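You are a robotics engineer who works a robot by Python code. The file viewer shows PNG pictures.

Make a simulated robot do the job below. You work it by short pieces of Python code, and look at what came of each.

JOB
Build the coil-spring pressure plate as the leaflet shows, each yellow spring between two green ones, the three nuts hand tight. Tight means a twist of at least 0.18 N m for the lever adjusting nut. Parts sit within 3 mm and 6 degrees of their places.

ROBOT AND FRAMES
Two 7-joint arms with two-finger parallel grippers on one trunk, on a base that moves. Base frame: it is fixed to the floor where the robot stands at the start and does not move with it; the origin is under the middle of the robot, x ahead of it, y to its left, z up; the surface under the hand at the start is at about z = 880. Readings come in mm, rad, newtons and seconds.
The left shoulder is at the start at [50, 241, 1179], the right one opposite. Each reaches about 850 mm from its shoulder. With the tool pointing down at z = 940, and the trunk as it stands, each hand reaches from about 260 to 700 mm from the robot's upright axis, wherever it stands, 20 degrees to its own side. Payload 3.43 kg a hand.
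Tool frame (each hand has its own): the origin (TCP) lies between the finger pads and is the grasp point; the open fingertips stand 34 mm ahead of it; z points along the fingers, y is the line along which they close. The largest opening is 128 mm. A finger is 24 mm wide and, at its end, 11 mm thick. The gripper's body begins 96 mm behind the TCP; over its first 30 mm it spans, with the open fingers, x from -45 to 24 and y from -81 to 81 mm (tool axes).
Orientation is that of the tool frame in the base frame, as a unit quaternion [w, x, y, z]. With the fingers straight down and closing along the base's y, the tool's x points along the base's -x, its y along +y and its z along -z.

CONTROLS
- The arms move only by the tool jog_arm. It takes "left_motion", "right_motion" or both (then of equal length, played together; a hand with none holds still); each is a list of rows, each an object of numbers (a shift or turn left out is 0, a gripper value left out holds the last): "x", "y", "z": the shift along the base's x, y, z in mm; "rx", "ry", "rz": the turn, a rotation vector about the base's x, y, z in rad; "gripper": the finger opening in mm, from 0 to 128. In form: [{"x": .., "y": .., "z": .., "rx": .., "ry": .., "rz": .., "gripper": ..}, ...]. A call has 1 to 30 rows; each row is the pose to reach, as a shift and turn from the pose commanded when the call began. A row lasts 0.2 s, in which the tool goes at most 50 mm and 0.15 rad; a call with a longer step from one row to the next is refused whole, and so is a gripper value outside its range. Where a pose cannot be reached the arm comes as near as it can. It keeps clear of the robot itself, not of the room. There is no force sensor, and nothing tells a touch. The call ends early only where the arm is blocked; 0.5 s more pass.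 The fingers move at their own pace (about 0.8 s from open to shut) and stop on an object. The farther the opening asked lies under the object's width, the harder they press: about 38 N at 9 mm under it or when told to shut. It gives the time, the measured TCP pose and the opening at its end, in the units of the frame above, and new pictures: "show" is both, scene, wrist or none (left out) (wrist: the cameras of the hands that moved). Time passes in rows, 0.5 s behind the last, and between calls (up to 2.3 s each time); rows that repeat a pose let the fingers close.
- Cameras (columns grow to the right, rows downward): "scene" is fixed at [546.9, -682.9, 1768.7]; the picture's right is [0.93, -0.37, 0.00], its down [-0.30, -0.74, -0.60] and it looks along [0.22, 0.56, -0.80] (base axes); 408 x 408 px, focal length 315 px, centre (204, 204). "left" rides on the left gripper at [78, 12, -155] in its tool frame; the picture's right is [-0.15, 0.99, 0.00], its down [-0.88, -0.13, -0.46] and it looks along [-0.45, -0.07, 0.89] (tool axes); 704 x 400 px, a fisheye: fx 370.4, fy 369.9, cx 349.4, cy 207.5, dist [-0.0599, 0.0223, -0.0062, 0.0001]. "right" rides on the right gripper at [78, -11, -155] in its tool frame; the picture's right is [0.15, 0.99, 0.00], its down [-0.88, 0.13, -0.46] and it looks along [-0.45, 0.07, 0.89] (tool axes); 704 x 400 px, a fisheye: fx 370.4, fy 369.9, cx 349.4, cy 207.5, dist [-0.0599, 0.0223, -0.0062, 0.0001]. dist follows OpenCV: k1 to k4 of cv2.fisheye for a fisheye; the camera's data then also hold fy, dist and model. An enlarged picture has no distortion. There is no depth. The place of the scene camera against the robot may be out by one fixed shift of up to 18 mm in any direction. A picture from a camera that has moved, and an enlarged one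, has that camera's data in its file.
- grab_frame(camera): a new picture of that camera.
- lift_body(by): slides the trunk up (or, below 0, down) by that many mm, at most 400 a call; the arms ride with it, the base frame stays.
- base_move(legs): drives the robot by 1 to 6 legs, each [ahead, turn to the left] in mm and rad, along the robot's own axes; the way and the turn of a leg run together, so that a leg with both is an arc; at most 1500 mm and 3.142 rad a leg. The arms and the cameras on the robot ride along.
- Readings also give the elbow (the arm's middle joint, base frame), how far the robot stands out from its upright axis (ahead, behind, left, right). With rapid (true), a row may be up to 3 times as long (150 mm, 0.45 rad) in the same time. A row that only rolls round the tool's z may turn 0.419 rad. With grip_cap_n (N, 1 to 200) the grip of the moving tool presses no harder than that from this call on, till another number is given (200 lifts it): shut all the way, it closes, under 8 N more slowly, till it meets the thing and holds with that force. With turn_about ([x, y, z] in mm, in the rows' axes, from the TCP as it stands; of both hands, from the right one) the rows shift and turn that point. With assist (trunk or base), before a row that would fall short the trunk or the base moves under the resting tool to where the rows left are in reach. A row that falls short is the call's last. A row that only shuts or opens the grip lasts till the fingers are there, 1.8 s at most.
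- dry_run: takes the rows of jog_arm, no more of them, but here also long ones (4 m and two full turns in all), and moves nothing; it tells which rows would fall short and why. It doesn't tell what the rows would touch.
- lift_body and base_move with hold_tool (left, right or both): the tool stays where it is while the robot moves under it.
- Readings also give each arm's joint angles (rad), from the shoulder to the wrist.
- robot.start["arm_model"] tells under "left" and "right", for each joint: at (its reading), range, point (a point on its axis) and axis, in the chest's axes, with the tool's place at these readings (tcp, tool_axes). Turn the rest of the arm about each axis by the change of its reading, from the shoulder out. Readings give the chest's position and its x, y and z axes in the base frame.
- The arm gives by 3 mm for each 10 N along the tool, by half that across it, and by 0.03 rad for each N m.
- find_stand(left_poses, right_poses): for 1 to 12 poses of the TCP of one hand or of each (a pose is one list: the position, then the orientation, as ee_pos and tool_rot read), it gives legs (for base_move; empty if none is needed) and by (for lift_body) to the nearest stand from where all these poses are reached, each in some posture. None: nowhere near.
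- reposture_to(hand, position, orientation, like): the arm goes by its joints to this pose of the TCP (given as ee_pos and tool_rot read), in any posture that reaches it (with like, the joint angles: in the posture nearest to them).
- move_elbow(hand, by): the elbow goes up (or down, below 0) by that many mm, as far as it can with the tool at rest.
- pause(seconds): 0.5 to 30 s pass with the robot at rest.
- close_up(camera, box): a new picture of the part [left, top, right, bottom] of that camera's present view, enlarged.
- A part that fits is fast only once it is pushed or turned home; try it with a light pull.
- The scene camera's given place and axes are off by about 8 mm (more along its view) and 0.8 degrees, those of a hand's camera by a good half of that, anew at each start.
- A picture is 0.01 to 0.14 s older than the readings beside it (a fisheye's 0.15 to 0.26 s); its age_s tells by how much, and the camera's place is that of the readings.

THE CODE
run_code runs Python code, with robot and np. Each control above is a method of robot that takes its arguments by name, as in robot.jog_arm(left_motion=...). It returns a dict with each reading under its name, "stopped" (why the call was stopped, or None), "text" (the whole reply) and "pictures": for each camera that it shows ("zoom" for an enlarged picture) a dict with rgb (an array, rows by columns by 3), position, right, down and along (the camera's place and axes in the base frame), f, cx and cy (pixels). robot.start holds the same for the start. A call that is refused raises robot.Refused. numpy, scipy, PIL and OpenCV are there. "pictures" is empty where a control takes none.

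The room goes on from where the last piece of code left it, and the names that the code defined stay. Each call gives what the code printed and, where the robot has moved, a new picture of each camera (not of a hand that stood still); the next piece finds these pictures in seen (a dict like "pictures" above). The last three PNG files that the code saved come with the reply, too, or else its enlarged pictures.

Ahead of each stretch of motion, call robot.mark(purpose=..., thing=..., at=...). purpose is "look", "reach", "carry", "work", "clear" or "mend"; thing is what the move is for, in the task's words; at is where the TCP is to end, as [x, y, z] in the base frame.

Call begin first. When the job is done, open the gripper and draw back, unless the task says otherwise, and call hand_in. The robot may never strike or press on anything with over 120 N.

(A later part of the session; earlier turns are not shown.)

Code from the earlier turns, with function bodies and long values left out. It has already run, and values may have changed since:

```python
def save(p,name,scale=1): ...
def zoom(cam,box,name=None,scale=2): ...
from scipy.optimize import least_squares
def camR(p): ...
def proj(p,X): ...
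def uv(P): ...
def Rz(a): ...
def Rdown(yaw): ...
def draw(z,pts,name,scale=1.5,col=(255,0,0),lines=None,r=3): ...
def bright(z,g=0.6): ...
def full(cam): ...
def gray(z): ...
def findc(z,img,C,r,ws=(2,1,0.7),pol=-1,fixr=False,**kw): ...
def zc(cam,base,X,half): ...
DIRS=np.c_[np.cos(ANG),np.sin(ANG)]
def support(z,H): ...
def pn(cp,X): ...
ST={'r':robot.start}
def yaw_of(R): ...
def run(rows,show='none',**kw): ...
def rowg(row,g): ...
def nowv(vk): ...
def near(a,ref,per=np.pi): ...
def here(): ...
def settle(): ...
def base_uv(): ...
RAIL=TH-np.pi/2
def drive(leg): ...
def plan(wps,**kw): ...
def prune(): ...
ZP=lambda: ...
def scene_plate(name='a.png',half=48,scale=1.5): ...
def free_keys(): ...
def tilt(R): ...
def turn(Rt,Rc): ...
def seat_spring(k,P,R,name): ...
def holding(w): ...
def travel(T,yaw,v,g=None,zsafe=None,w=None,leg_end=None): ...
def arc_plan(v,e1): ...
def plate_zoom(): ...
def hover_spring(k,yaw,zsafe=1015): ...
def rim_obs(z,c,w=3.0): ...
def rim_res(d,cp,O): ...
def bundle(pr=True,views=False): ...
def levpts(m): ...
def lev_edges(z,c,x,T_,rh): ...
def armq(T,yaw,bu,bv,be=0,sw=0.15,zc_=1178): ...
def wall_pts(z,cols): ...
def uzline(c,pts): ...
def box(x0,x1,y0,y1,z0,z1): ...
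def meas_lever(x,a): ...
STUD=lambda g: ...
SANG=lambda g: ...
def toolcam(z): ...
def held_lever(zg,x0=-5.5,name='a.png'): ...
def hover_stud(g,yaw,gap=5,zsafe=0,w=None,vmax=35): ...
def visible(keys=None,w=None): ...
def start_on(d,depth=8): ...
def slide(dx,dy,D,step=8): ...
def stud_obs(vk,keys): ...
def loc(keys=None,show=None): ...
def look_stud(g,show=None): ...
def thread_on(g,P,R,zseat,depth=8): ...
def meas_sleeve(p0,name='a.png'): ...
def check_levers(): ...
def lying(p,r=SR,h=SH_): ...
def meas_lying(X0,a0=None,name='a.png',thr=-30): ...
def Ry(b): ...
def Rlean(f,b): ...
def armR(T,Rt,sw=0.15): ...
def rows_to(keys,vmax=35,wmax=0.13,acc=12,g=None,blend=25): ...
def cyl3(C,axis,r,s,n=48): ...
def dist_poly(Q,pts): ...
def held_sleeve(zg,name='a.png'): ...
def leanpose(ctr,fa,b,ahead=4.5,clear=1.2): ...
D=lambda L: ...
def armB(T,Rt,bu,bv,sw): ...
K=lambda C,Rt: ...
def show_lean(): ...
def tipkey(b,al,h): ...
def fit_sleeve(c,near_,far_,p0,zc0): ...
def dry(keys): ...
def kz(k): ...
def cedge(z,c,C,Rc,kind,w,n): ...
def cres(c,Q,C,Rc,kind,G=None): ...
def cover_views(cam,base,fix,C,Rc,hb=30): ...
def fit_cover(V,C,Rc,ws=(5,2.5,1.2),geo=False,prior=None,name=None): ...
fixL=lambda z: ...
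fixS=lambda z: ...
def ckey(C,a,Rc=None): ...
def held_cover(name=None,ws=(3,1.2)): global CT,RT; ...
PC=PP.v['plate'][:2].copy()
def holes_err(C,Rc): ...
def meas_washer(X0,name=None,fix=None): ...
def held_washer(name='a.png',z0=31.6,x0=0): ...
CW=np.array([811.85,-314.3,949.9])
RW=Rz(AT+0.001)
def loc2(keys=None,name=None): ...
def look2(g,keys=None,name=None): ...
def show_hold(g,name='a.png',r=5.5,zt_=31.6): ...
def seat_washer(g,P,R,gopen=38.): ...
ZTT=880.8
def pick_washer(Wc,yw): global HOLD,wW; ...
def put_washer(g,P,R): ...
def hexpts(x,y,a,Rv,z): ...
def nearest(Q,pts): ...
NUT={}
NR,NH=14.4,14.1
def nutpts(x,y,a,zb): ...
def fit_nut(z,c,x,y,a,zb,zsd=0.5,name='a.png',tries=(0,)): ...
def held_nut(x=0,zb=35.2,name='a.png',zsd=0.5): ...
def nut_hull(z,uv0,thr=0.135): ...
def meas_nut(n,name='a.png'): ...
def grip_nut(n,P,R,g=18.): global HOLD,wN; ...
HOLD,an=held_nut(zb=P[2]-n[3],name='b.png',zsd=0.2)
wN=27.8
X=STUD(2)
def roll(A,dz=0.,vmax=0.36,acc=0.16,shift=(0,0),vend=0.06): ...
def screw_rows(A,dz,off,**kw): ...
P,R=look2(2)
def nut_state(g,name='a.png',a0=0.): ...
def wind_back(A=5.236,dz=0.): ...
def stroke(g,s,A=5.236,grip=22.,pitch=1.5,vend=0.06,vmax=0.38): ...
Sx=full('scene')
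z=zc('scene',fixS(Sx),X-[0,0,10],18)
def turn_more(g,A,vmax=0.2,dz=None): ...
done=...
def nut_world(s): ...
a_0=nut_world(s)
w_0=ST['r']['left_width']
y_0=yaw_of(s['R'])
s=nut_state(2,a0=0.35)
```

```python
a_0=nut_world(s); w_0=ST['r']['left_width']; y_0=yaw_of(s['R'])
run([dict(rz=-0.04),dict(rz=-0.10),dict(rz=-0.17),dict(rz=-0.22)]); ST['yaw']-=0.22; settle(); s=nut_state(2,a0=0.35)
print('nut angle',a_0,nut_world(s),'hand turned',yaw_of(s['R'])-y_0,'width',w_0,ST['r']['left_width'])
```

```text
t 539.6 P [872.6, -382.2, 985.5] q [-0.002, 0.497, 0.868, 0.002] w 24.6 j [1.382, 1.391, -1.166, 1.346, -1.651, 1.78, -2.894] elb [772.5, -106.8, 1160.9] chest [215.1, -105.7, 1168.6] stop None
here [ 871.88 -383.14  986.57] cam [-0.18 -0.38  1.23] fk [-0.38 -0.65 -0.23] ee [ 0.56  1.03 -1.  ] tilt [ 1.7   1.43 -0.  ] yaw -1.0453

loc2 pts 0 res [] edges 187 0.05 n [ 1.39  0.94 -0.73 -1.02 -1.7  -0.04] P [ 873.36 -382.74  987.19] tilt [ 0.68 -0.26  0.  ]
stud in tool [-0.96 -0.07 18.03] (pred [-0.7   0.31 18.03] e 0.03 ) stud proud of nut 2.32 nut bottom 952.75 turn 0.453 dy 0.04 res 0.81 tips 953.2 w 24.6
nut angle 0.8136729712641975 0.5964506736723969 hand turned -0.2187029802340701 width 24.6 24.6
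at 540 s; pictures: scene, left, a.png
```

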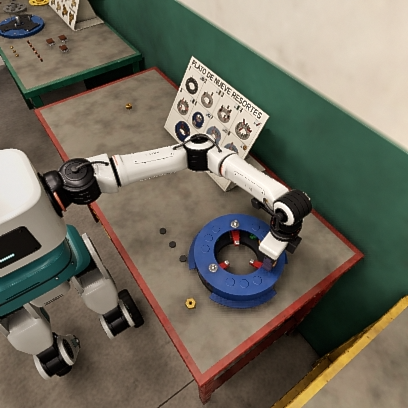

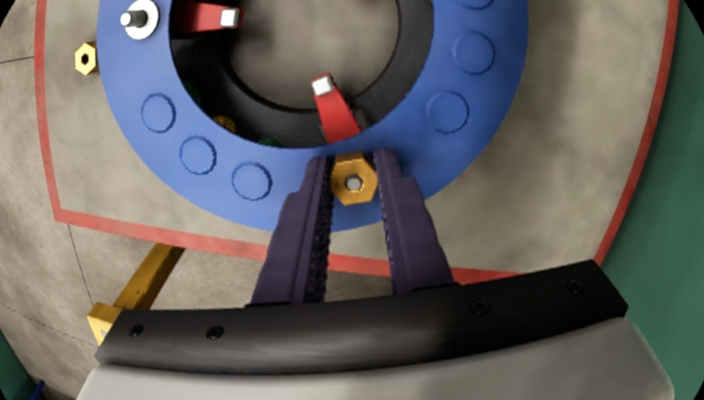

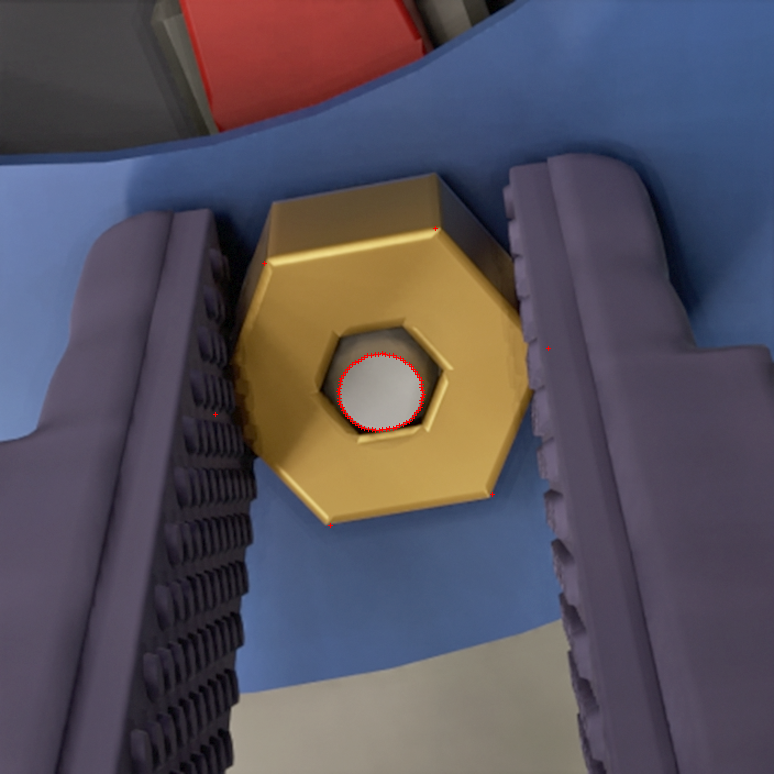

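```python
def true_yaw(g):
    """hand's yaw from the picture alone: line from the cover's centre to the stud"""
    P,R=nowv(ST['vk']); V=[(z,toolcam(z),k) for z,c,k in cover_views('left',ST['L'],fixL,CW,RW) if k[0]=='i']
    Ct,Rt=R.T@(CW-P),R.T@RW; R0_=Rt.copy()
    C,Rc=fit_cover(V,Ct,Rt,ws=(2,1.2),prior=lambda C,Rr:[100*(R0_.T@Rr)[1,0]])
    St=C+Rc@(RW.T@(STUD(g)-CW)); z=zoom('left',[295,125,415,245]); c=toolcam(z)
    S2,rr,e,Q=findc(c,np.log(gray(z)+6),St,3.48,ws=(2.0,1.2,0.8),pol=0,fixr=True)
    v=Rc.T@(S2-C); v0=RW.T@(STUD(g)-CW); dl=np.arctan2(v[1],v[0])-np.arctan2(v0[1],v0[0]); dl=(dl+np.pi)%(2*np.pi)-np.pi
    Rw=RW@Rz(-dl)@Rc.T; return yaw_of(Rw)
y_1=true_yaw(2); a_1=(y_1-s['an'])%(np.pi/3)
run([dict(gripper=38.)]); settle(); s=nut_state(2,a0=0.35); y_2=true_yaw(2)
print('yaw held',y_1,'free',y_2,'spring',y_2-y_1,'=',(y_1-y_2)/0.03,'N m; readings',yaw_of(s['R']),'nut',a_1,(y_2-s['an'])%(np.pi/3))
```

```text
cover [ 89.97 -18.9   37.3 ] ang -1.2668 n [   -1.52     0.71 -1000.  ] [('i', 58, 0.04), ('o', 44, 0.06), ('i', 48, 0.03), ('o', 36, 0.06)]
t 540.8 P [873.2, -382.4, 989.1] q [-0.002, 0.506, 0.863, 0.001] w 37.3 j [1.386, 1.389, -1.164, 1.34, -1.655, 1.785, -2.916] elb [773.9, -106.6, 1163.6] chest [215.2, -105.6, 1168.6] stop None
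here [ 873.28 -383.28  988.68] cam [ 0.71 -0.71  0.25] fk [-0.18 -0.37 -0.64] ee [-0.53  1.07  0.38] tilt [ 3.32  3.13 -0.  ] yaw -1.0638

loc2 pts 0 res [] edges 185 0.06 n [ 0.01  1.12 -0.43 -2.02 -2.32 -0.07] P [ 874.36 -383.2   988.73] tilt [ 1.29  0.81 -0.  ]
stud in tool [-0.11 -0.58 19.56] (pred [ 0.17 -0.32 19.56] e 0.03 ) stud proud of nut 2.24 nut bottom 952.83 turn 0.476 dy 0.0 res 0.31 tips 954.7 w 37.3
cover [ 90.37 -21.21  38.93] ang -1.2853 n [   -2.05     0.25 -1000.  ] [('i', 58, 0.05), ('o', 44, 0.06), ('i', 49, 0.03), ('o', 36, 0.04)]
yaw held -1.0407372849242982 free -1.0606108067476907 spring -0.019873521823392526 = 0.6624507274464175 N m; readings -1.0638853947556555 nut 0.6011002346117564 0.5575527883954683
at 541 s; pictures: scene, left, a.png
```

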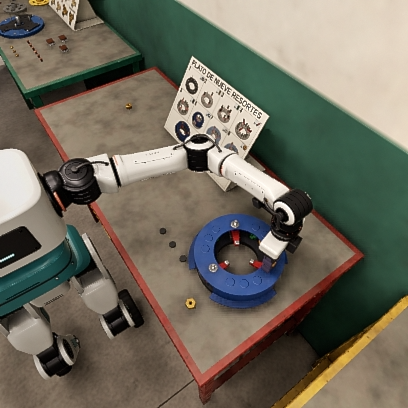

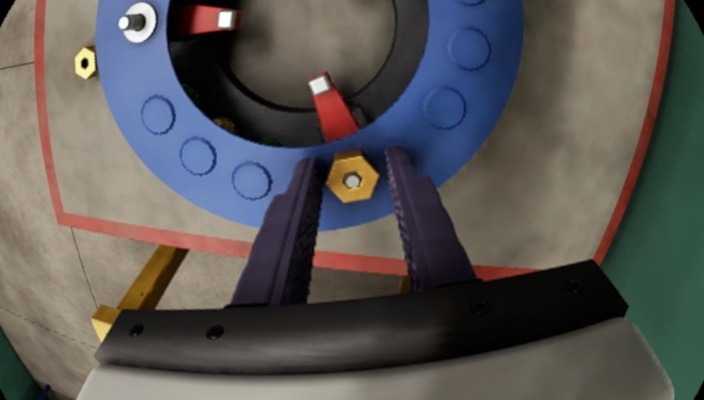

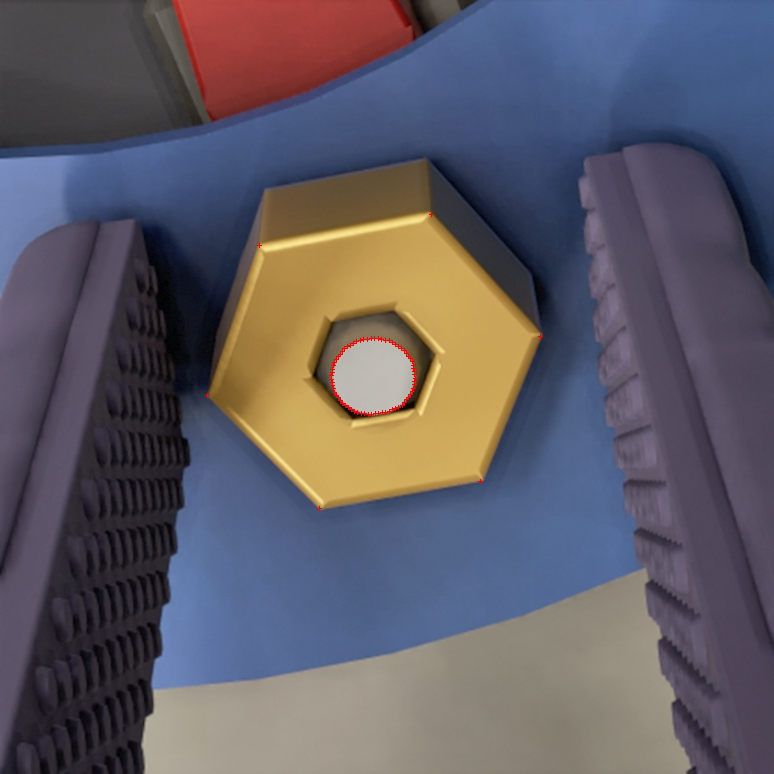

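```python
def move(keys,g=None,grow=2,vmax=42,wmax=0.24,acc=12,blend=25,check=True):
    """keys: (TCP, unwrapped yaw); the hand only rolls"""
    P,R=nowv(ST['vk']); y0=near(yaw_of(R),ST['yaw'],2*np.pi)
    rows=plan([(T-P,[0,0,y-y0],None) for T,y in keys],vmax=vmax,wmax=wmax,acc=acc,blend=blend)
    if g is not None: rows[grow]['gripper']=float(g)
    t=robot.dry_run(left_motion=rows)['text']
    if not t.startswith('every row is in reach'): raise RuntimeError(t)
    print(len(rows),'rows',[(round(np.hypot(*(P[:2]+[r_['x'],r_['y']]-PC))),round(P[2]+r_['z']-34)) for r_ in rows])
    r=run(rows); ST['yaw']=keys[-1][1]; return r
print(ST['yaw'])
n=NUT['N2'].copy(); yw=n[2]+np.pi/6; T=np.r_[n[:2],ZTT+35+19]; P=s['P']; y0=ST['yaw']
robot.mark(purpose='reach',thing='lever adjusting nut',at=[float(a) for a in T])
move([(P+[0,0,36],y0),(np.r_[T[:2]+[18,0],1024],yw),(np.r_[T[:2],975],yw),(T,yw)],g=42,blend=18)
settle(); P,R=here(); n=meas_nut(n); print('in tool',R.T@(np.r_[n[:2],n[3]]-P))
Sx=full('scene'); z=zc('scene',fixS(Sx),STUD(2)-[0,0,10],18); save(bright(z,0.7),'c.png',1.5)
```

```text
-1.0600000000000003
12 rows [(92, 967), (88, 989), (72, 991), (71, 990), (89, 990), (117, 990), (150, 990), (178, 975), (188, 945), (190, 922), (190, 907), (190, 901)]
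Traceback (most recent call last):
  File "code170", line 14, in <module>
    move([(P+[0,0,36],y0),(np.r_[T[:2]+[18,0],1024],yw),(np.r_[T[:2],975],yw),(T,yw)],g=42,blend=18)
    ~~~~^^^^^^^^^^^^^^^^^^^^^^^^^^^^^^^^^^^^^^^^^^^^^^^^^^^^^^^^^^^^^^^^^^^^^^^^^^^^^^^^^^^^^^^^^^^^
  File "code170", line 10, in move
    r=run(rows); ST['yaw']=keys[-1][1]; return r
  File "code17", line 32, in run
    r=upd(robot.jog_arm(left_motion=rows,show=show,**kw)); l=rows[-1]
          ~~~~~~~~~~~~~^^^^^^^^^^^^^^^^^^^^^^^^^^^^^^^^^
Refused: row 3 steps farther than a row can; nothing moved
at 541 s; pictures: scene
```

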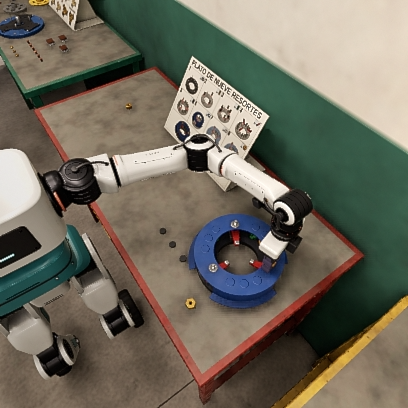

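```python
move([(P+[0,0,36],y0),(np.r_[T[:2]+[18,0],1024],yw-0.25),(np.r_[T[:2],975],yw),(T,yw)],g=42,blend=18,wmax=0.14)
settle(); P,R=here(); n=meas_nut(n); print('in tool',R.T@(np.r_[n[:2],n[3]]-P))
Sx=full('scene'); z=zc('scene',fixS(Sx),STUD(2)-[0,0,10],18); save(bright(z,0.7),'c.png',1.5)
```

```text
15 rows [(92, 968), (89, 990), (76, 991), (69, 991), (72, 990), (85, 990), (103, 990), (125, 990), (148, 990), (171, 987), (182, 965), (188, 943), (190, 921), (190, 907), (190, 901)]
t 544.7 P [633.2, -386.3, 933.4] q [0.001, -0.154, 0.988, 0.001] w 41.5 j [1.332, 1.34, -1.297, 2.119, -1.597, 1.639, -0.714] elb [770.5, -122.4, 1151.3] chest [215.7, -104.9, 1166.1] stop None
here [ 633.35 -386.6   933.2 ] cam [ 0.2   0.03 -0.42] fk [ 0.06 -0.5   0.15] ee [-0.27  0.47  0.27] tilt [ 3.44 -6.02 -0.  ] yaw 0.3068
nut [ 634.87 -386.44   -0.22  881.72] res 0.49 4.61
in tool [-1.15 -0.38 51.48]
at 545 s; pictures: scene, left, a.png, c.png
```

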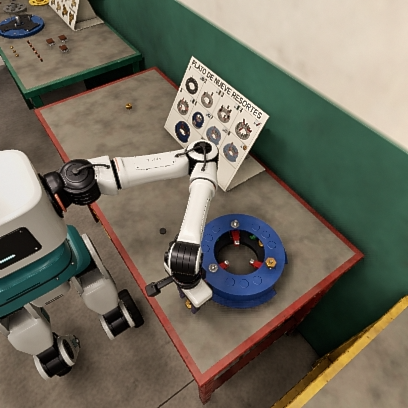

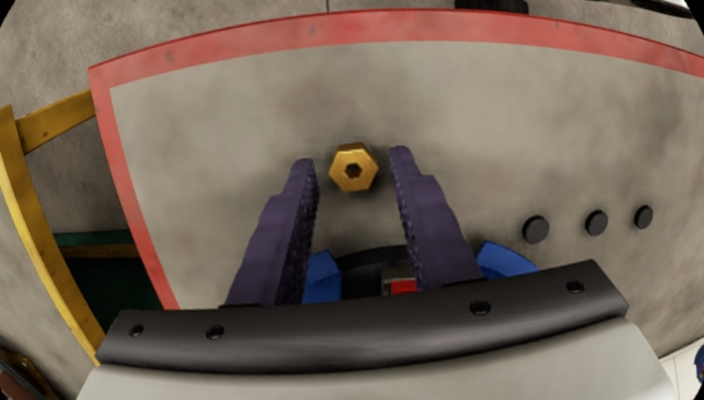

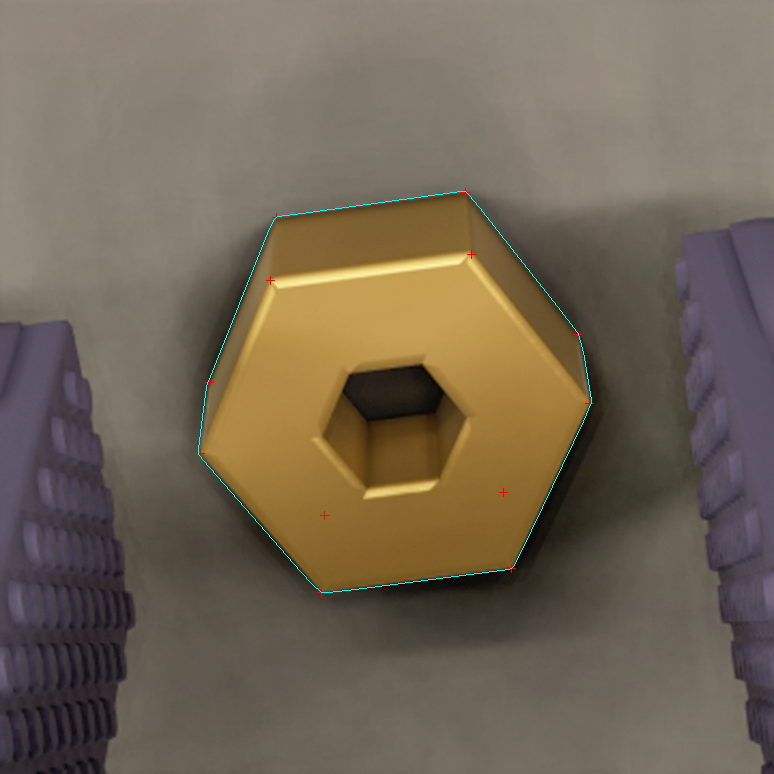

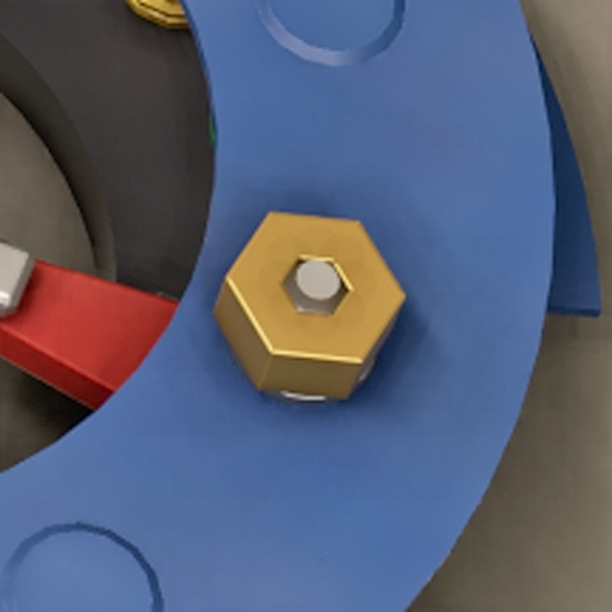

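```python
def pick_nut(n,yw,g=19.):
    global HOLD,wN
    T=np.r_[n[:2]+0.3*np.array([np.cos(yw),np.sin(yw)]),ZTT+35.4]
    robot.mark(purpose='reach',thing='lever adjusting nut',at=[float(a) for a in T])
    rows=rows_to([(T+[0,0,9],Rdown(yw)),(T,Rdown(yw))],vmax=10,acc=4,blend=3); rows+=[rowg(rows[-1],g)]
    run(rows); settle(); P,R=here(); wN=ST['r']['left_width']; assert 22<wN<29
    z=zoom('left',[295,125,415,245]); o=fit_nut(z,toolcam(z),0,0,np.pi/6,P[2]-ZTT-NH,zsd=0.1,name='b.png'); HOLD=np.array([o[0],0,o[3]+NH]); print('HOLD',HOLD)
    return P,R
P,R=pick_nut(n,yw)
y0=yw; yw=4.05; X=STUD(1); T=X+[0,0,5]-Rdown(yw)@HOLD
robot.mark(purpose='carry',thing='lever adjusting nut',at=[float(a) for a in T])
move([(P+[0,0,30],y0),(np.r_[P[:2]*0.9+T[:2]*0.1,1012],y0+1.0),(T+[0,0,9],yw-0.1),(T,yw)],wmax=0.148,vmax=36,acc=14,blend=18)
holding(wN); settle(); P,R=look2(1); z=zoom('left',[295,125,415,245]); fit_nut(z,toolcam(z),HOLD[0],0,np.pi/6,HOLD[2]-NH,zsd=0.1,name='a.png')
```

```text
t 546.8 P [636.3, -386.8, 916.4] q [-0.003, -0.153, 0.988, -0.001] w 24.3 j [1.293, 1.353, -1.312, 2.108, -1.623, 1.585, -0.737] elb [769.1, -116.8, 1146.8] chest [215.7, -104.8, 1166.1] stop None
here [ 636.4  -387.28  916.41] cam [ 0.32 -0.29  0.1 ] fk [ 0.01 -0.16 -0.15] ee [-0.33  0.45  0.06] tilt [-1.25  4.48  0.  ] yaw 0.3071
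nut [ 0.39 -0.13  0.52 21.48] res 1.25 9.75
HOLD [ 0.39  0.   35.58]
29 rows [(189, 898), (189, 918), (187, 927), (186, 937), (184, 946), (183, 956), (181, 966), (180, 975), (176, 978), (171, 979), (167, 979), (162, 979), (157, 980), (152, 980), (147, 980), (142, 981), (138, 981), (133, 982), (128, 982), (123, 982), (118, 983), (114, 983), (109, 983), (104, 984), (100, 984), (95, 985), (92, 983), (92, 978), (92, 976)]
t 553.5 P [721.1, -334.4, 1010.3] q [-0.002, 0.899, 0.438, 0.002] w 24.3 j [1.405, 1.581, -1.136, 2.019, -1.452, 1.817, 2.709] elb [766.7, -49.3, 1172.4] chest [215.8, -104.9, 1166.1] stop None
here [ 721.32 -334.88 1010.71] cam [ 0.44 -0.31  0.17] fk [-0.15 -0.35 -0.13] ee [-0.29  0.66 -0.04] tilt [ 2.08 -1.38 -0.  ] yaw -2.2382
s2 [-0.26  0.05  0.  ] 3.53 0.03  | 
loc2 pts 1 res [-0.46 -0.93] edges 200 0.05 n [-0.35  0.27 -0.81 -2.01 -1.21  0.72] P [ 721.64 -335.28 1010.11] tilt [ 0.07 -2.59  0.  ]
to stud top [-0.07 -0.62 -5.36] in tool axes [-0.55  0.32  5.36] yaw -2.237
nut [ 0.39 -0.01  0.52 21.56] res 0.52 13.17
at 554 s; pictures: scene, left, b.png, a.png
```

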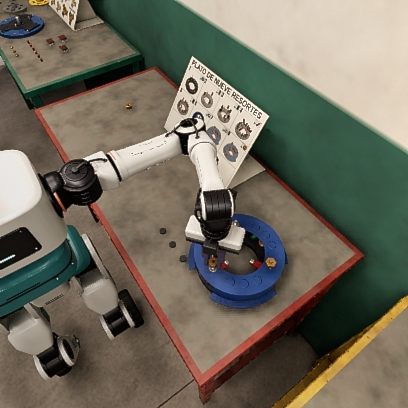

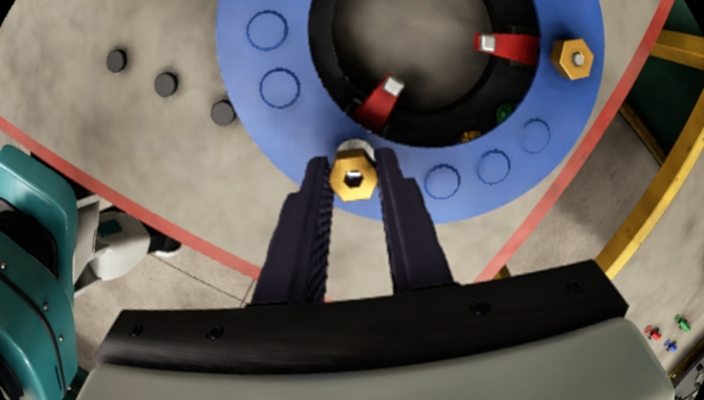

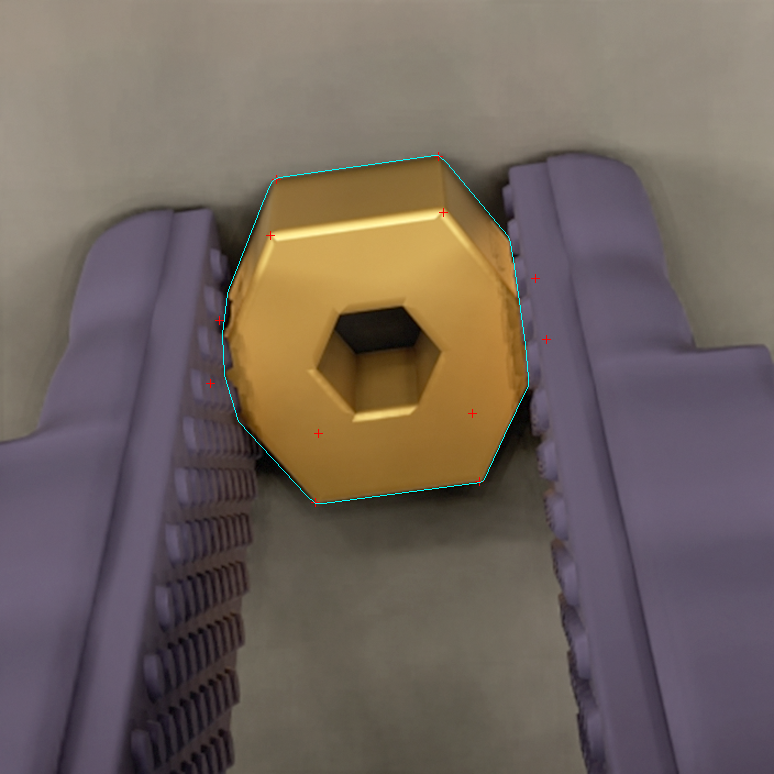

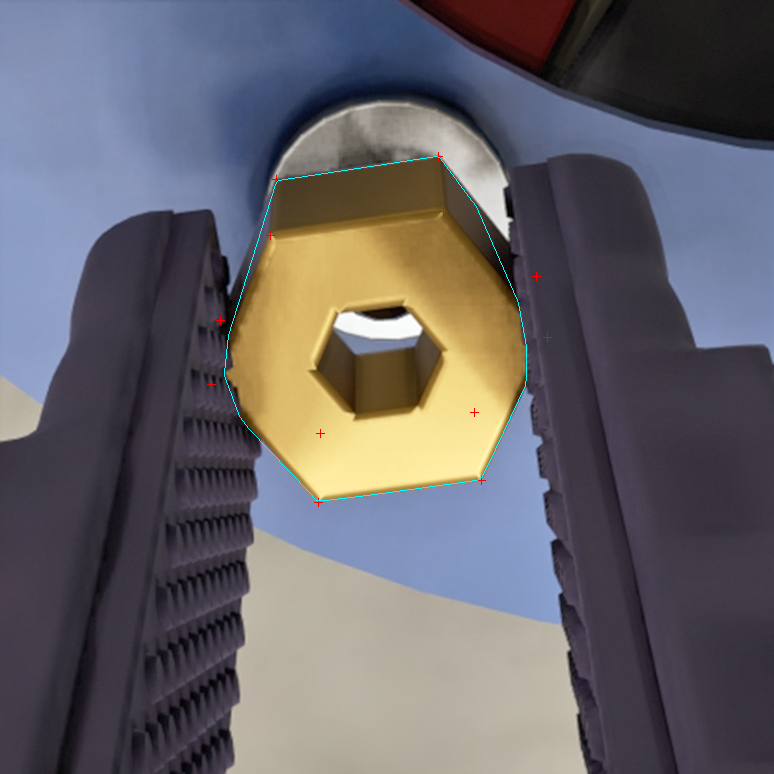

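```python
def nut_state(g,name='a.png',a0=np.pi/6):
    """nut on stud g: its axis in the tool, its bottom height, its turn against the fingers"""
    P,R=loc2([]); X=STUD(g); St=R.T@(X-P)
    z=zoom('left',[295,125,415,245]); c=toolcam(z)
    C,rr,e,Q=findc(c,np.log(gray(z)+6),St-[0.3,0,0],3.48,ws=(2.0,1.2,0.8),pol=0,fixr=True)
    H=nut_hull(z,proj(c,St)[0]); m=support(z,H); cp=(np.array(c['position']),camR(c),c['f']/z['f'])
    sel=DIRS[:,1]>(-0.15 if ST['r']['left_width']>31 else 0.72)
    f=lambda p:(((pn(cp,hexpts(C[0],C[1]+p[2],p[0],NR+p[3],p[1]))@DIRS.T).max(0)-m)/0.0008)[sel]
    o=min([least_squares(lambda p:np.r_[f(p),p[3]/0.02,p[2]/0.1],[a,St[2]-1,0,0],loss='soft_l1',x_scale=[0.05,1,1,1]) for a in (a0,a0-0.35,a0+0.35)],key=lambda o:o.cost)
    an=(o.x[0]-a0+np.pi/6)%(np.pi/3)-np.pi/6; proud=o.x[1]-C[2]; zb=X[2]-proud-NH
    print('stud in tool',np.round(C,2),'(pred',np.round(St,2),'e',round(e,2),') proud',round(proud,2),'nut bottom',round(zb,2),'turn',round(an,3),'dy',round(o.x[2],2),'res',round(np.median(np.abs(o.fun)),2),'tips',round(P[2]-34,1),'w',ST['r']['left_width'])
    draw(bright(z,0.7),np.r_[Q,proj(c,hexpts(C[0],C[1]+o.x[2],o.x[0],NR,o.x[1]))],name,1.1,r=2)
    return dict(P=P,R=R,C=C,zb=zb,an=an)
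def start_nut(g,P,R):
    X=STUD(g); d=X-(P+R@(HOLD+[0.35,0,0])); assert np.hypot(*d[:2])<3 and -8<d[2]<-1.5
    gap=-d[2]; zs=[0.5,gap*0.6,gap,gap+3,gap+6.5,gap+10,gap+12.5,gap+14.3]
    run([dict(x=float(d[0]),y=float(d[1]),z=-float(z_)) for z_ in zs]); holding(wN); settle(); P,R=look2(g); zb=(P+R@HOLD)[2]; print('nut bottom',zb)
    assert 957.3<zb<959.8,'not at the thread'
    robot.mark(purpose='work',thing='lever adjusting nut',at=[float(a) for a in P-[0,0,1.3]])
    off=R@np.array([HOLD[0]+0.3,0,0]); off[2]=0
    return P,R,off
P,R,off=start_nut(1,P,R)
run(screw_rows(-5.236,0,off)); ST['yaw']-=5.236; settle(); s=nut_state(1)
```

```text
t 555.7 P [720.3, -336.2, 994.1] q [0.0, 0.9, 0.436, 0.003] w 24.3 j [1.372, 1.592, -1.161, 2.032, -1.475, 1.761, 2.702] elb [765.2, -47.4, 1172.4] chest [215.4, -105.0, 1166.2] stop None
here [ 720.9  -336.06  994.11] cam [ 0.71 -0.23  0.37] fk [-0.13  0.2  -0.43] ee [-0.57  0.03  0.06] tilt [ 1.18 -3.9   0.  ] yaw -2.2408
s2 [-0.57 -0.11  0.  ] 3.52 0.03  | 
loc2 pts 1 res [-0.3 -2. ] edges 189 0.05 n [-0.56  0.38 -0.55 -2.02 -0.79  1.4 ] P [ 721.25 -336.3   994.  ] tilt [-0.84 -4.69  0.  ]
to stud top [ 0.23  0.43 10.75] in tool axes [  0.51  -0.04 -10.75] yaw -2.239
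nut bottom 958.41756321181
t 559.9 P [720.3, -336.2, 992.4] q [-0.003, 0.557, 0.831, 0.001] w 24.3 j [1.18, 1.593, -0.976, 2.023, -1.466, 1.756, -2.529] elb [766.2, -46.4, 1171.3] chest [215.9, -105.2, 1166.0] stop None
here [ 720.98 -336.41  992.43] cam [0.76 0.18 0.01] fk [ 0.06 -0.5  -0.04] ee [-0.82  0.32  0.03] tilt [ 4.32  5.22 -0.01] yaw -1.1802

loc2 pts 0 res [] edges 275 0.06 n [-0.05  0.12  0.03 -2.51 -3.01  0.02] P [ 722.17 -336.52  992.72] tilt [ 1.81  2.21 -0.  ]
stud in tool [ 0.62 -0.02 23.55] (pred [ 0.9   0.13 23.55] e 0.05 ) proud -2.52 nut bottom 957.59 turn -0.002 dy -0.0 res 0.02 tips 958.7 w 24.3
at 560 s; pictures: scene, left, a.png
```

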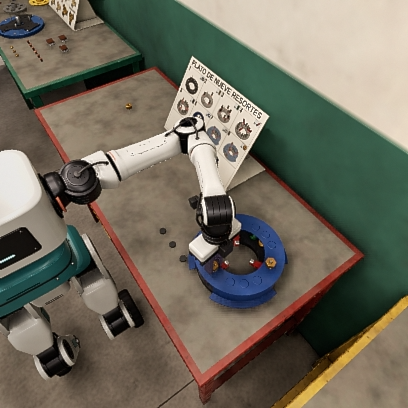

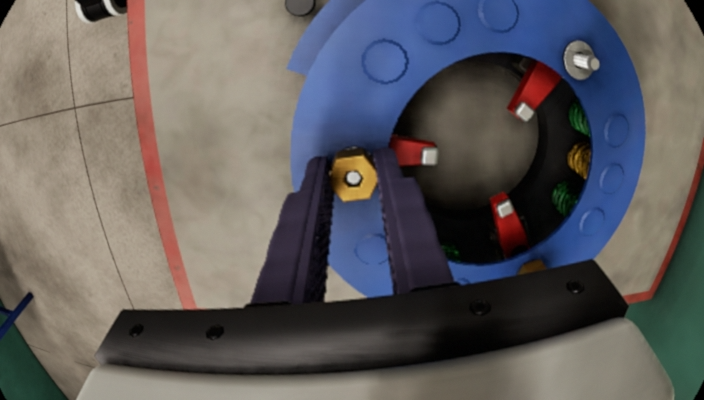

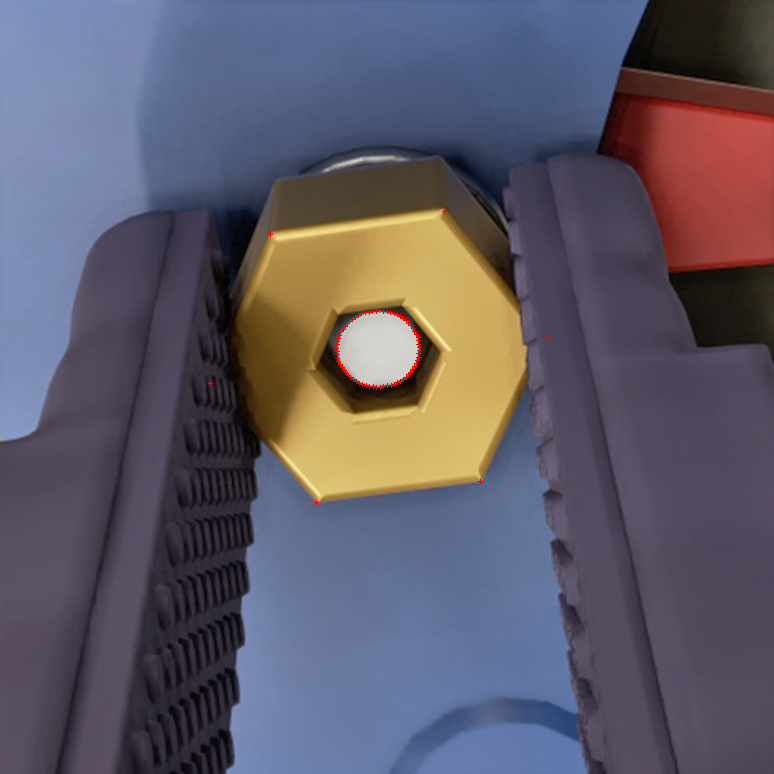

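```python
def run_down(g,s,n=3):
    wind_back(dz=1.0); s=nut_state(g)
    for i in range(n):
        assert abs(s['an'])<0.06 and s['zb']>954.3,'check'
        robot.mark(purpose='work',thing='lever adjusting nut',at=[float(a) for a in s['P']-[0,0,1.3]])
        z0=s['zb']; s=stroke(g,s,grip=18.); assert abs(s['an'])<0.06 and 0.8<z0-s['zb']<1.7,'check advance'
        wind_back(); s=nut_state(g)
    return s
s=run_down(1,s)
```

```text
t 564.4 P [722.2, -336.6, 991.0] q [-0.001, 0.898, 0.439, 0.002] w 38.3 j [1.009, 1.6, -0.813, 2.028, -1.471, 1.744, 2.702] elb [767.0, -45.3, 1173.5] chest [215.2, -105.3, 1165.5] stop None
here [ 722.42 -336.56  991.08] cam [ 0.73 -0.32  0.36] fk [-0.63  0.08 -0.34] ee [-0.1   0.24 -0.02] tilt [ 3.56 -0.63 -0.  ] yaw -2.2379

loc2 pts 0 res [] edges 185 0.06 n [-0.51  1.12 -0.34 -2.28 -2.31  0.04] P [ 723.01 -336.12  991.1 ] tilt [ 1.28 -2.93  0.  ]
stud in tool [-0.5  -1.26 21.93] (pred [-0.34 -1.23 21.93] e 0.07 ) proud -2.39 nut bottom 957.46 turn -0.004 dy -0.03 res 0.14 tips 957.1 w 38.3
t 569.2 P [720.4, -337.9, 991.7] q [-0.001, 0.56, 0.828, 0.0] w 24.5 j [0.897, 1.611, -0.707, 2.032, -1.461, 1.73, -2.539] elb [767.1, -45.6, 1175.3] chest [215.3, -105.7, 1165.5] stop None
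here [ 720.78 -336.5   991.13] cam [1.12 1.36 0.13] fk [-0.6  -0.08 -0.77] ee [-0.52 -1.28  0.64] tilt [-0.2  1.3 -0. ] yaw -1.1913

loc2 pts 0 res [] edges 274 0.06 n [-0.22 -0.59 -0.23 -3.75 -2.31 -0.14] P [ 722.04 -336.33  991.36] tilt [-3.95 -1.01  0.  ]
stud in tool [ 0.7  -0.02 22.19] (pred [ 0.83  0.15 22.19] e 0.05 ) proud -1.11 nut bottom 956.18 turn 0.002 dy -0.0 res 0.07 tips 957.4 w 24.5
t 573.7 P [718.9, -335.2, 990.4] q [-0.001, 0.898, 0.441, 0.003] w 38.4 j [0.775, 1.613, -0.586, 2.04, -1.463, 1.731, 2.714] elb [767.1, -42.9, 1178.0] chest [215.2, -105.3, 1165.5] stop None
here [ 719.5  -335.21  991.11] cam [0.11 0.06 0.58] fk [ 0.36 -0.15  0.17] ee [-0.47  0.09 -0.75] tilt [ 1.82 -4.94  0.01] yaw -2.2307

loc2 pts 0 res [] edges 184 0.05 n [ 0.85  0.17 -0.24 -1.25 -1.46  0.06] P [ 720.7  -335.19  991.44] tilt [ 0.57 -6.39  0.01]
stud in tool [ 0.03  1.17 22.28] (pred [ 0.32  1.09 22.28] e 0.08 ) proud -1.21 nut bottom 956.28 turn 0.01 dy -0.03 res 0.11 tips 957.4 w 38.4
t 578.6 P [720.0, -335.4, 990.6] q [-0.004, 0.559, 0.829, 0.003] w 24.4 j [0.75, 1.607, -0.559, 2.026, -1.456, 1.738, -2.538] elb [768.7, -43.0, 1174.7] chest [214.5, -104.2, 1163.8] stop None
here [ 719.99 -335.27  990.42] cam [ 0.46 -0.29  0.27] fk [-0.33  0.31 -0.42] ee [-0.13 -0.02  0.15] tilt [8.64 1.15 0.01] yaw -1.1909

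loc2 pts 0 res [] edges 272 0.05 n [ 1.11  0.54 -0.84 -3.71 -0.69  0.21] P [ 721.69 -335.61  990.15] tilt [4.93 0.46 0.  ]
stud in tool [-0.24 -0.03 20.98] (pred [-0.16  0.16 20.98] e 0.06 ) proud -0.0 nut bottom 955.07 turn 0.004 dy -0.0 res 0.02 tips 956.1 w 24.4
t 583.1 P [720.4, -335.6, 990.9] q [0.001, 0.898, 0.44, 0.003] w 38.5 j [0.644, 1.621, -0.459, 2.035, -1.456, 1.723, 2.707] elb [764.2, -44.5, 1178.5] chest [214.6, -104.2, 1163.9] stop None
here [ 720.28 -335.41  991.16] cam [ 0.1  -0.35  0.16] fk [-0.25  0.35  0.03] ee [ 0.15 -0.01 -0.19] tilt [ 0.78 -3.74  0.  ] yaw -2.2335

loc2 pts 0 res [] edges 183 0.05 n [ 1.23  0.12 -0.67 -1.75 -2.73  0.08] P [ 722.05 -335.92  990.59] tilt [-0.97 -6.47  0.01]
stud in tool [-0.18 -0.37 21.42] (pred [ 0.09 -0.45 21.42] e 0.07 ) proud 0.05 nut bottom 955.02 turn 0.015 dy -0.03 res 0.22 tips 956.6 w 38.5
t 588.0 P [719.4, -335.7, 987.9] q [-0.004, 0.56, 0.828, 0.003] w 24.6 j [0.632, 1.616, -0.452, 2.026, -1.454, 1.724, -2.538] elb [767.8, -43.2, 1180.2] chest [214.5, -104.2, 1163.9] stop None
here [ 720.01 -335.8   988.64] cam [ 0.82 -0.86  0.5 ] fk [-0.07  0.65  0.17] ee [-0.75  0.21 -0.67] tilt [6.54 2.18 0.  ] yaw -1.1891

loc2 pts 0 res [] edges 271 0.06 n [ 0.52  1.07 -0.97 -1.88 -2.67  0.26] P [ 721.79 -335.89  988.35] tilt [ 4.66 -0.49  0.  ]
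stud in tool [-0.02 -0.02 19.19] (pred [ 0.15  0.16 19.19] e 0.05 ) proud 1.26 nut bottom 953.81 turn 0.01 dy -0.0 res 0.04 tips 954.4 w 24.6
t 592.5 P [719.6, -336.1, 987.9] q [-0.002, 0.898, 0.441, 0.002] w 38.4 j [0.607, 1.62, -0.421, 2.03, -1.454, 1.724, 2.707] elb [766.9, -41.7, 1176.7] chest [215.3, -103.8, 1160.2] stop None
here [ 720.74 -335.4   988.09] cam [ 0.74 -0.01  0.81] fk [ 0.38  0.43 -0.69] ee [-1.12 -0.42 -0.12] tilt [ 4.35 -2.5  -0.  ] yaw -2.2317

loc2 pts 0 res [] edges 182 0.06 n [ 0.16 -0.45 -0.62 -3.05 -1.61 -0.02] P [ 721.9  -336.34  988.35] tilt [ 1.3  -4.11  0.  ]
stud in tool [ 0.19 -0.41 19.19] (pred [ 0.52 -0.51 19.19] e 0.07 ) proud 1.35 nut bottom 953.72 turn 0.011 dy -0.02 res 0.17 tips 954.4 w 38.4
at 593 s; pictures: scene, left, b.png, a.png
```

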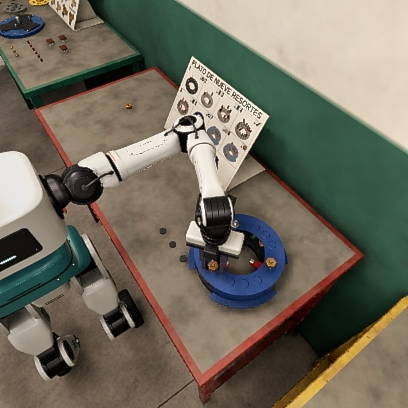

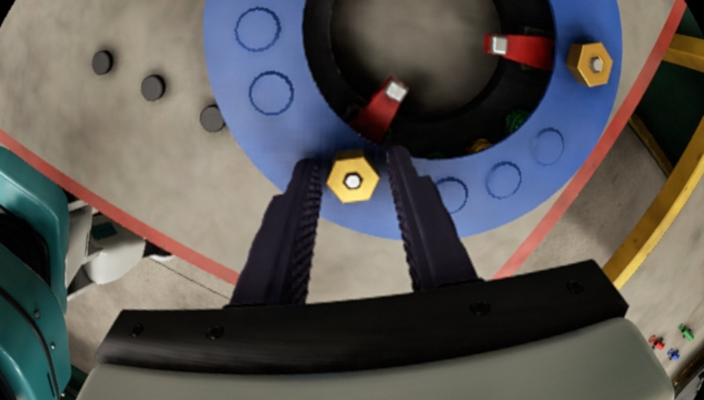

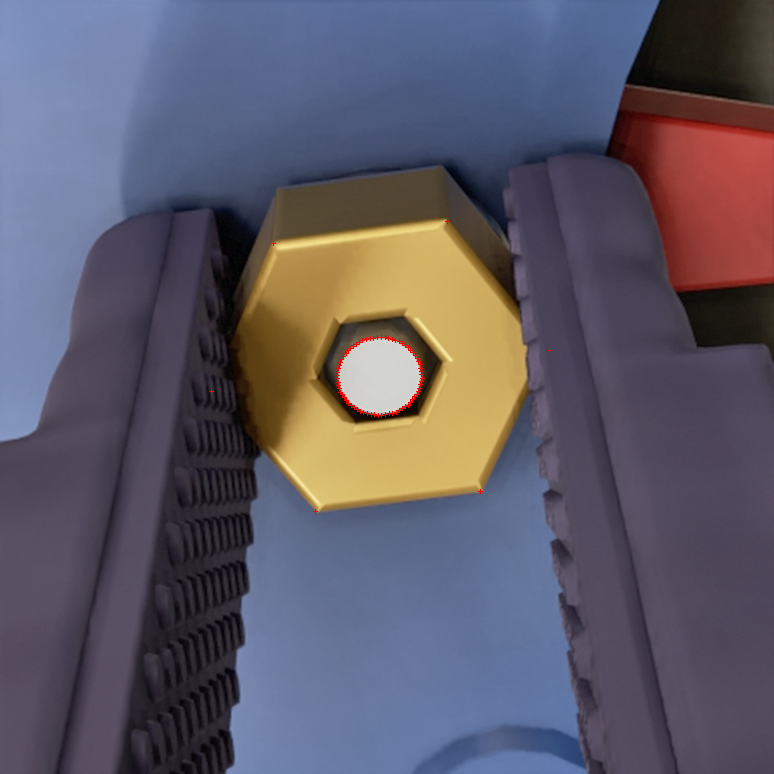

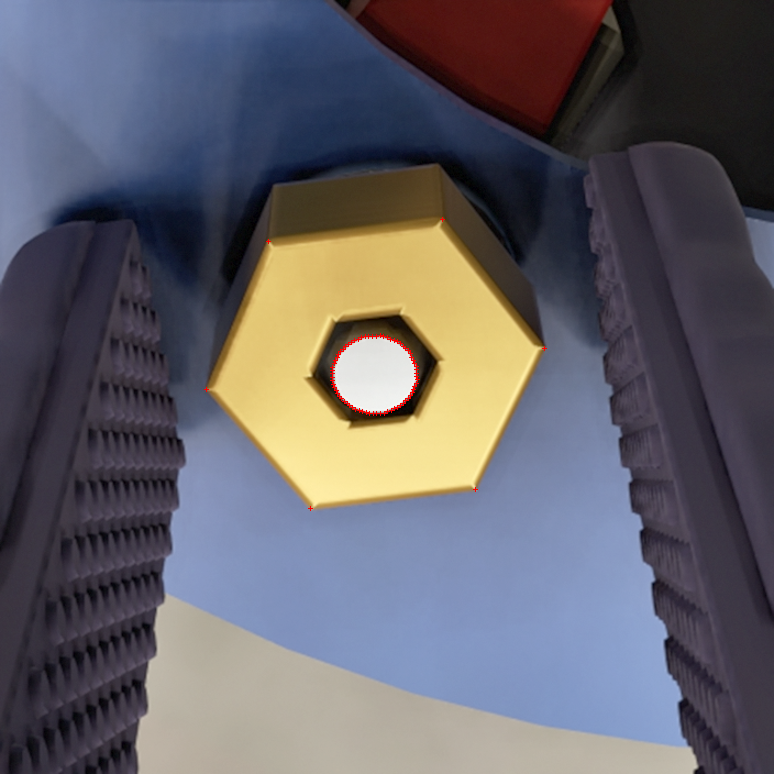

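```python
robot.mark(purpose='work',thing='lever adjusting nut',at=[float(a) for a in s['P']-[0,0,1.1]])
ys=true_yaw(1); print('start',ys)
s=stroke(1,s,A=4.6,grip=17.,vmax=0.32,vend=0.03); done=4.6
lag=lambda g:(true_yaw(g)-(ys-done)+np.pi)%(2*np.pi)-np.pi
L=lag(1); print('turned',done,'lag',L,'=',L/0.03,'N m')
while L<0.014 and abs(s['an'])<0.06 and done<5.3:
    s=turn_more(1,0.3,vmax=0.1,dz=0); done+=0.3; L=lag(1); print('turned',done,'lag',L,'=',L/0.03,'N m')
```

```text
cover [72.46 57.46 38.8 ] ang -2.4531 n [   2.16    4.03 -999.99] [('i', 39, 0.05), ('o', 36, 0.05), ('i', 62, 0.04), ('o', 45, 0.06)]
start -2.2333831564479514
t 597.3 P [718.9, -335.2, 987.8] q [-0.006, 0.265, 0.964, 0.0] w 24.6 j [0.613, 1.632, -0.435, 2.023, -1.433, 1.709, -1.897] elb [763.9, -40.0, 1181.8] chest [214.9, -103.7, 1160.2] stop None
here [ 719.75 -335.02  987.56] cam [ 1.28 -0.6  -0.16] fk [-0.25  0.78 -0.15] ee [-1.03 -0.18  0.31] tilt [ 0.44 10.94 -0.03] yaw -0.5421

loc2 pts 0 res [] edges 199 0.05 n [ 0.3   0.4   1.26  0.44 -0.41  0.12] P [ 721.4  -335.14  988.66] tilt [ 0.88 10.54 -0.02]
stud in tool [-0.87 -0.1  19.48] (pred [-0.84 -0.04 19.48] e 0.03 ) proud 1.93 nut bottom 953.14 turn 0.019 dy 0.05 res 0.32 tips 954.7 w 24.6
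cover [-67.1   64.7   37.79] ang -0.7634 n [  10.12   -4.67 -999.94] [('i', 46, 0.04), ('o', 38, 0.05), ('i', 64, 0.06), ('o', 53, 0.06)]
turned 4.6 lag 0.00742401405628712 = 0.2474671352095707 N m
t 598.9 P [719.1, -335.2, 987.8] q [-0.005, 0.403, 0.915, 0.002] w 24.8 j [0.613, 1.623, -0.431, 2.023, -1.44, 1.719, -2.185] elb [770.6, -44.5, 1179.8] chest [215.1, -103.8, 1160.2] stop None
here [ 720.27 -334.69  987.74] cam [ 1.71 -0.11  0.25] fk [-0.37  0.57 -0.38] ee [-1.34 -0.46  0.13] tilt [ 4.37  6.97 -0.01] yaw -0.836

loc2 pts 0 res [] edges 225 0.05 n [-0.5  -0.35  0.54 -0.53 -0.5  -0.12] P [ 721.55 -335.24  988.58] tilt [ 3.84  6.47 -0.01]
stud in tool [-0.68 -0.07 19.4 ] (pred [-0.63  0.06 19.4 ] e 0.03 ) proud 2.14 nut bottom 952.93 turn -0.032 dy -0.0 res 0.01 tips 954.6 w 24.8
cover [-45.27  81.11  38.21] ang -1.0575 n [   6.98   -3.04 -999.97] [('i', 52, 0.04), ('o', 35, 0.04), ('i', 78, 0.07), ('o', 62, 0.05)]
turned 4.8999999999999995 lag 0.012825578441862717 = 0.42751928139542394 N m
t 600.6 P [719.5, -335.6, 987.6] q [-0.004, 0.538, 0.843, -0.002] w 27.3 j [0.613, 1.632, -0.435, 2.025, -1.438, 1.709, -2.494] elb [769.0, -42.5, 1178.2] chest [214.9, -104.0, 1160.2] stop None
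here [ 720.58 -335.42  987.93] cam [ 1.18 -0.76  0.87] fk [ 0.04  0.83 -0.61] ee [-1.23 -0.08 -0.27] tilt [ 1.64  6.39 -0.01] yaw -1.1418

loc2 pts 0 res [] edges 267 0.05 n [ 0.24  0.81 -0.46 -1.28  0.38  0.18] P [ 721.95 -335.57  988.44] tilt [ 0.35  6.77 -0.01]
stud in tool [-0.13 -0.11 19.27] (pred [-0.06  0.05 19.27] e 0.04 ) proud 2.2 nut bottom 952.87 turn -0.318 dy 0.0 res 0.04 tips 954.4 w 27.3
cover [-18.21  90.79  37.94] ang -1.363 n [   2.3    -6.68 -999.98] [('i', 56, 0.04), ('o', 34, 0.04), ('i', 108, 0.06), ('o', 68, 0.06)]
turned 5.199999999999999 lag 0.007775291976539478 = 0.25917639921798263 N m
at 601 s; pictures: scene, left, b.png, a.png
```

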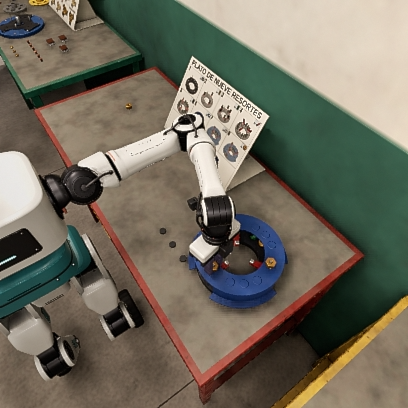

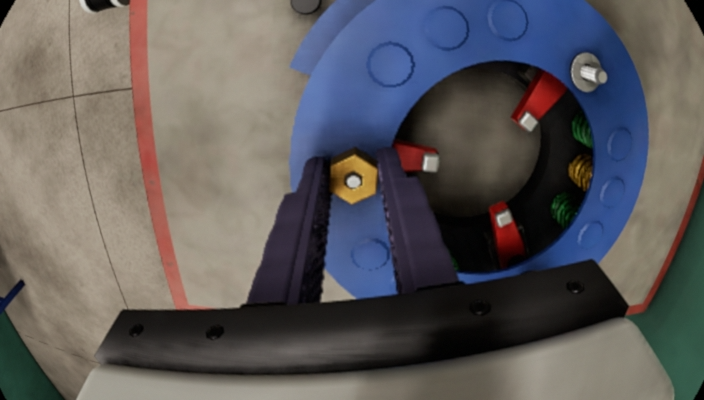

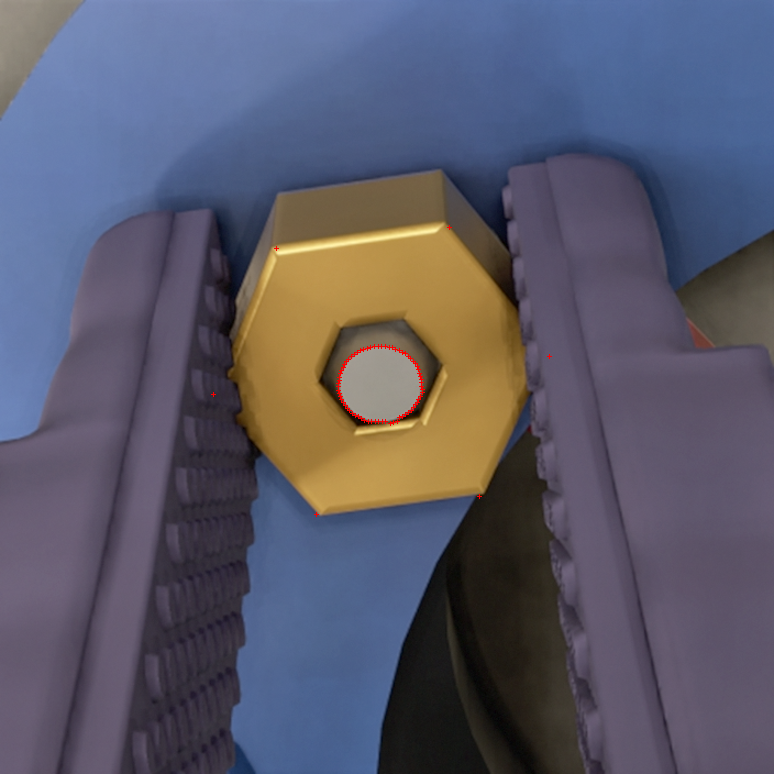

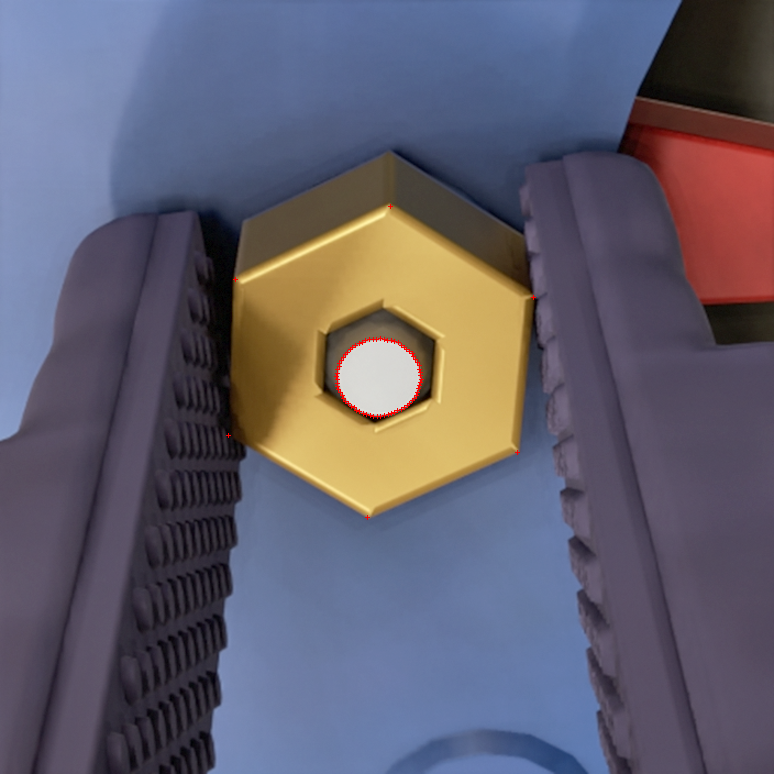

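```python
n=NUT['N1'].copy(); print(uv(np.r_[n[:2],0]),base_uv()-[0,0,RAIL]); yw=n[2]+np.pi/6+np.pi/3
for v_,e_ in ((440,0),(440,0.06),(450,0.1),(480,0.12)):
    leg,end=arc_plan(v_,e_); print(v_,e_,np.round(leg,3),np.round(end,2),[np.round(armq(np.r_[n[:2],zz],yw,end[0],end[1],e_,0.2,1168),2) for zz in (916,1000)])
```

```text
[788.29 365.86] [ 183.96 -152.31   -0.02]
440 0 [-592.34    0.02] [190.04 440.    -1.33] [array([ 1.39,  2.48, -1.61,  2.02, -1.51,  1.38, -0.31]), array([ 1.24,  2.53, -1.33,  2.  , -1.31,  1.5 , -0.34])]
440 0.06 [-592.42    0.08] [172.27 440.    -1.27] [array([ 1.38,  2.36, -1.58,  1.95, -1.5 ,  1.38, -0.31]), array([ 1.21,  2.41, -1.29,  1.93, -1.31,  1.51, -0.34])]
450 0.1 [-602.78    0.12] [160.02 450.    -1.23] [array([ 1.35,  2.24, -1.55,  1.9 , -1.49,  1.38, -0.29]), array([ 1.17,  2.3 , -1.24,  1.87, -1.31,  1.51, -0.32])]
480 0.12 [-633.09    0.14] [152.49 480.    -1.21] [array([ 1.32,  2.12, -1.51,  1.84, -1.48,  1.39, -0.24]), array([ 1.1 ,  2.17, -1.17,  1.82, -1.32,  1.51, -0.27])]
at 601 s; pictures: none, as the robot has not moved
```

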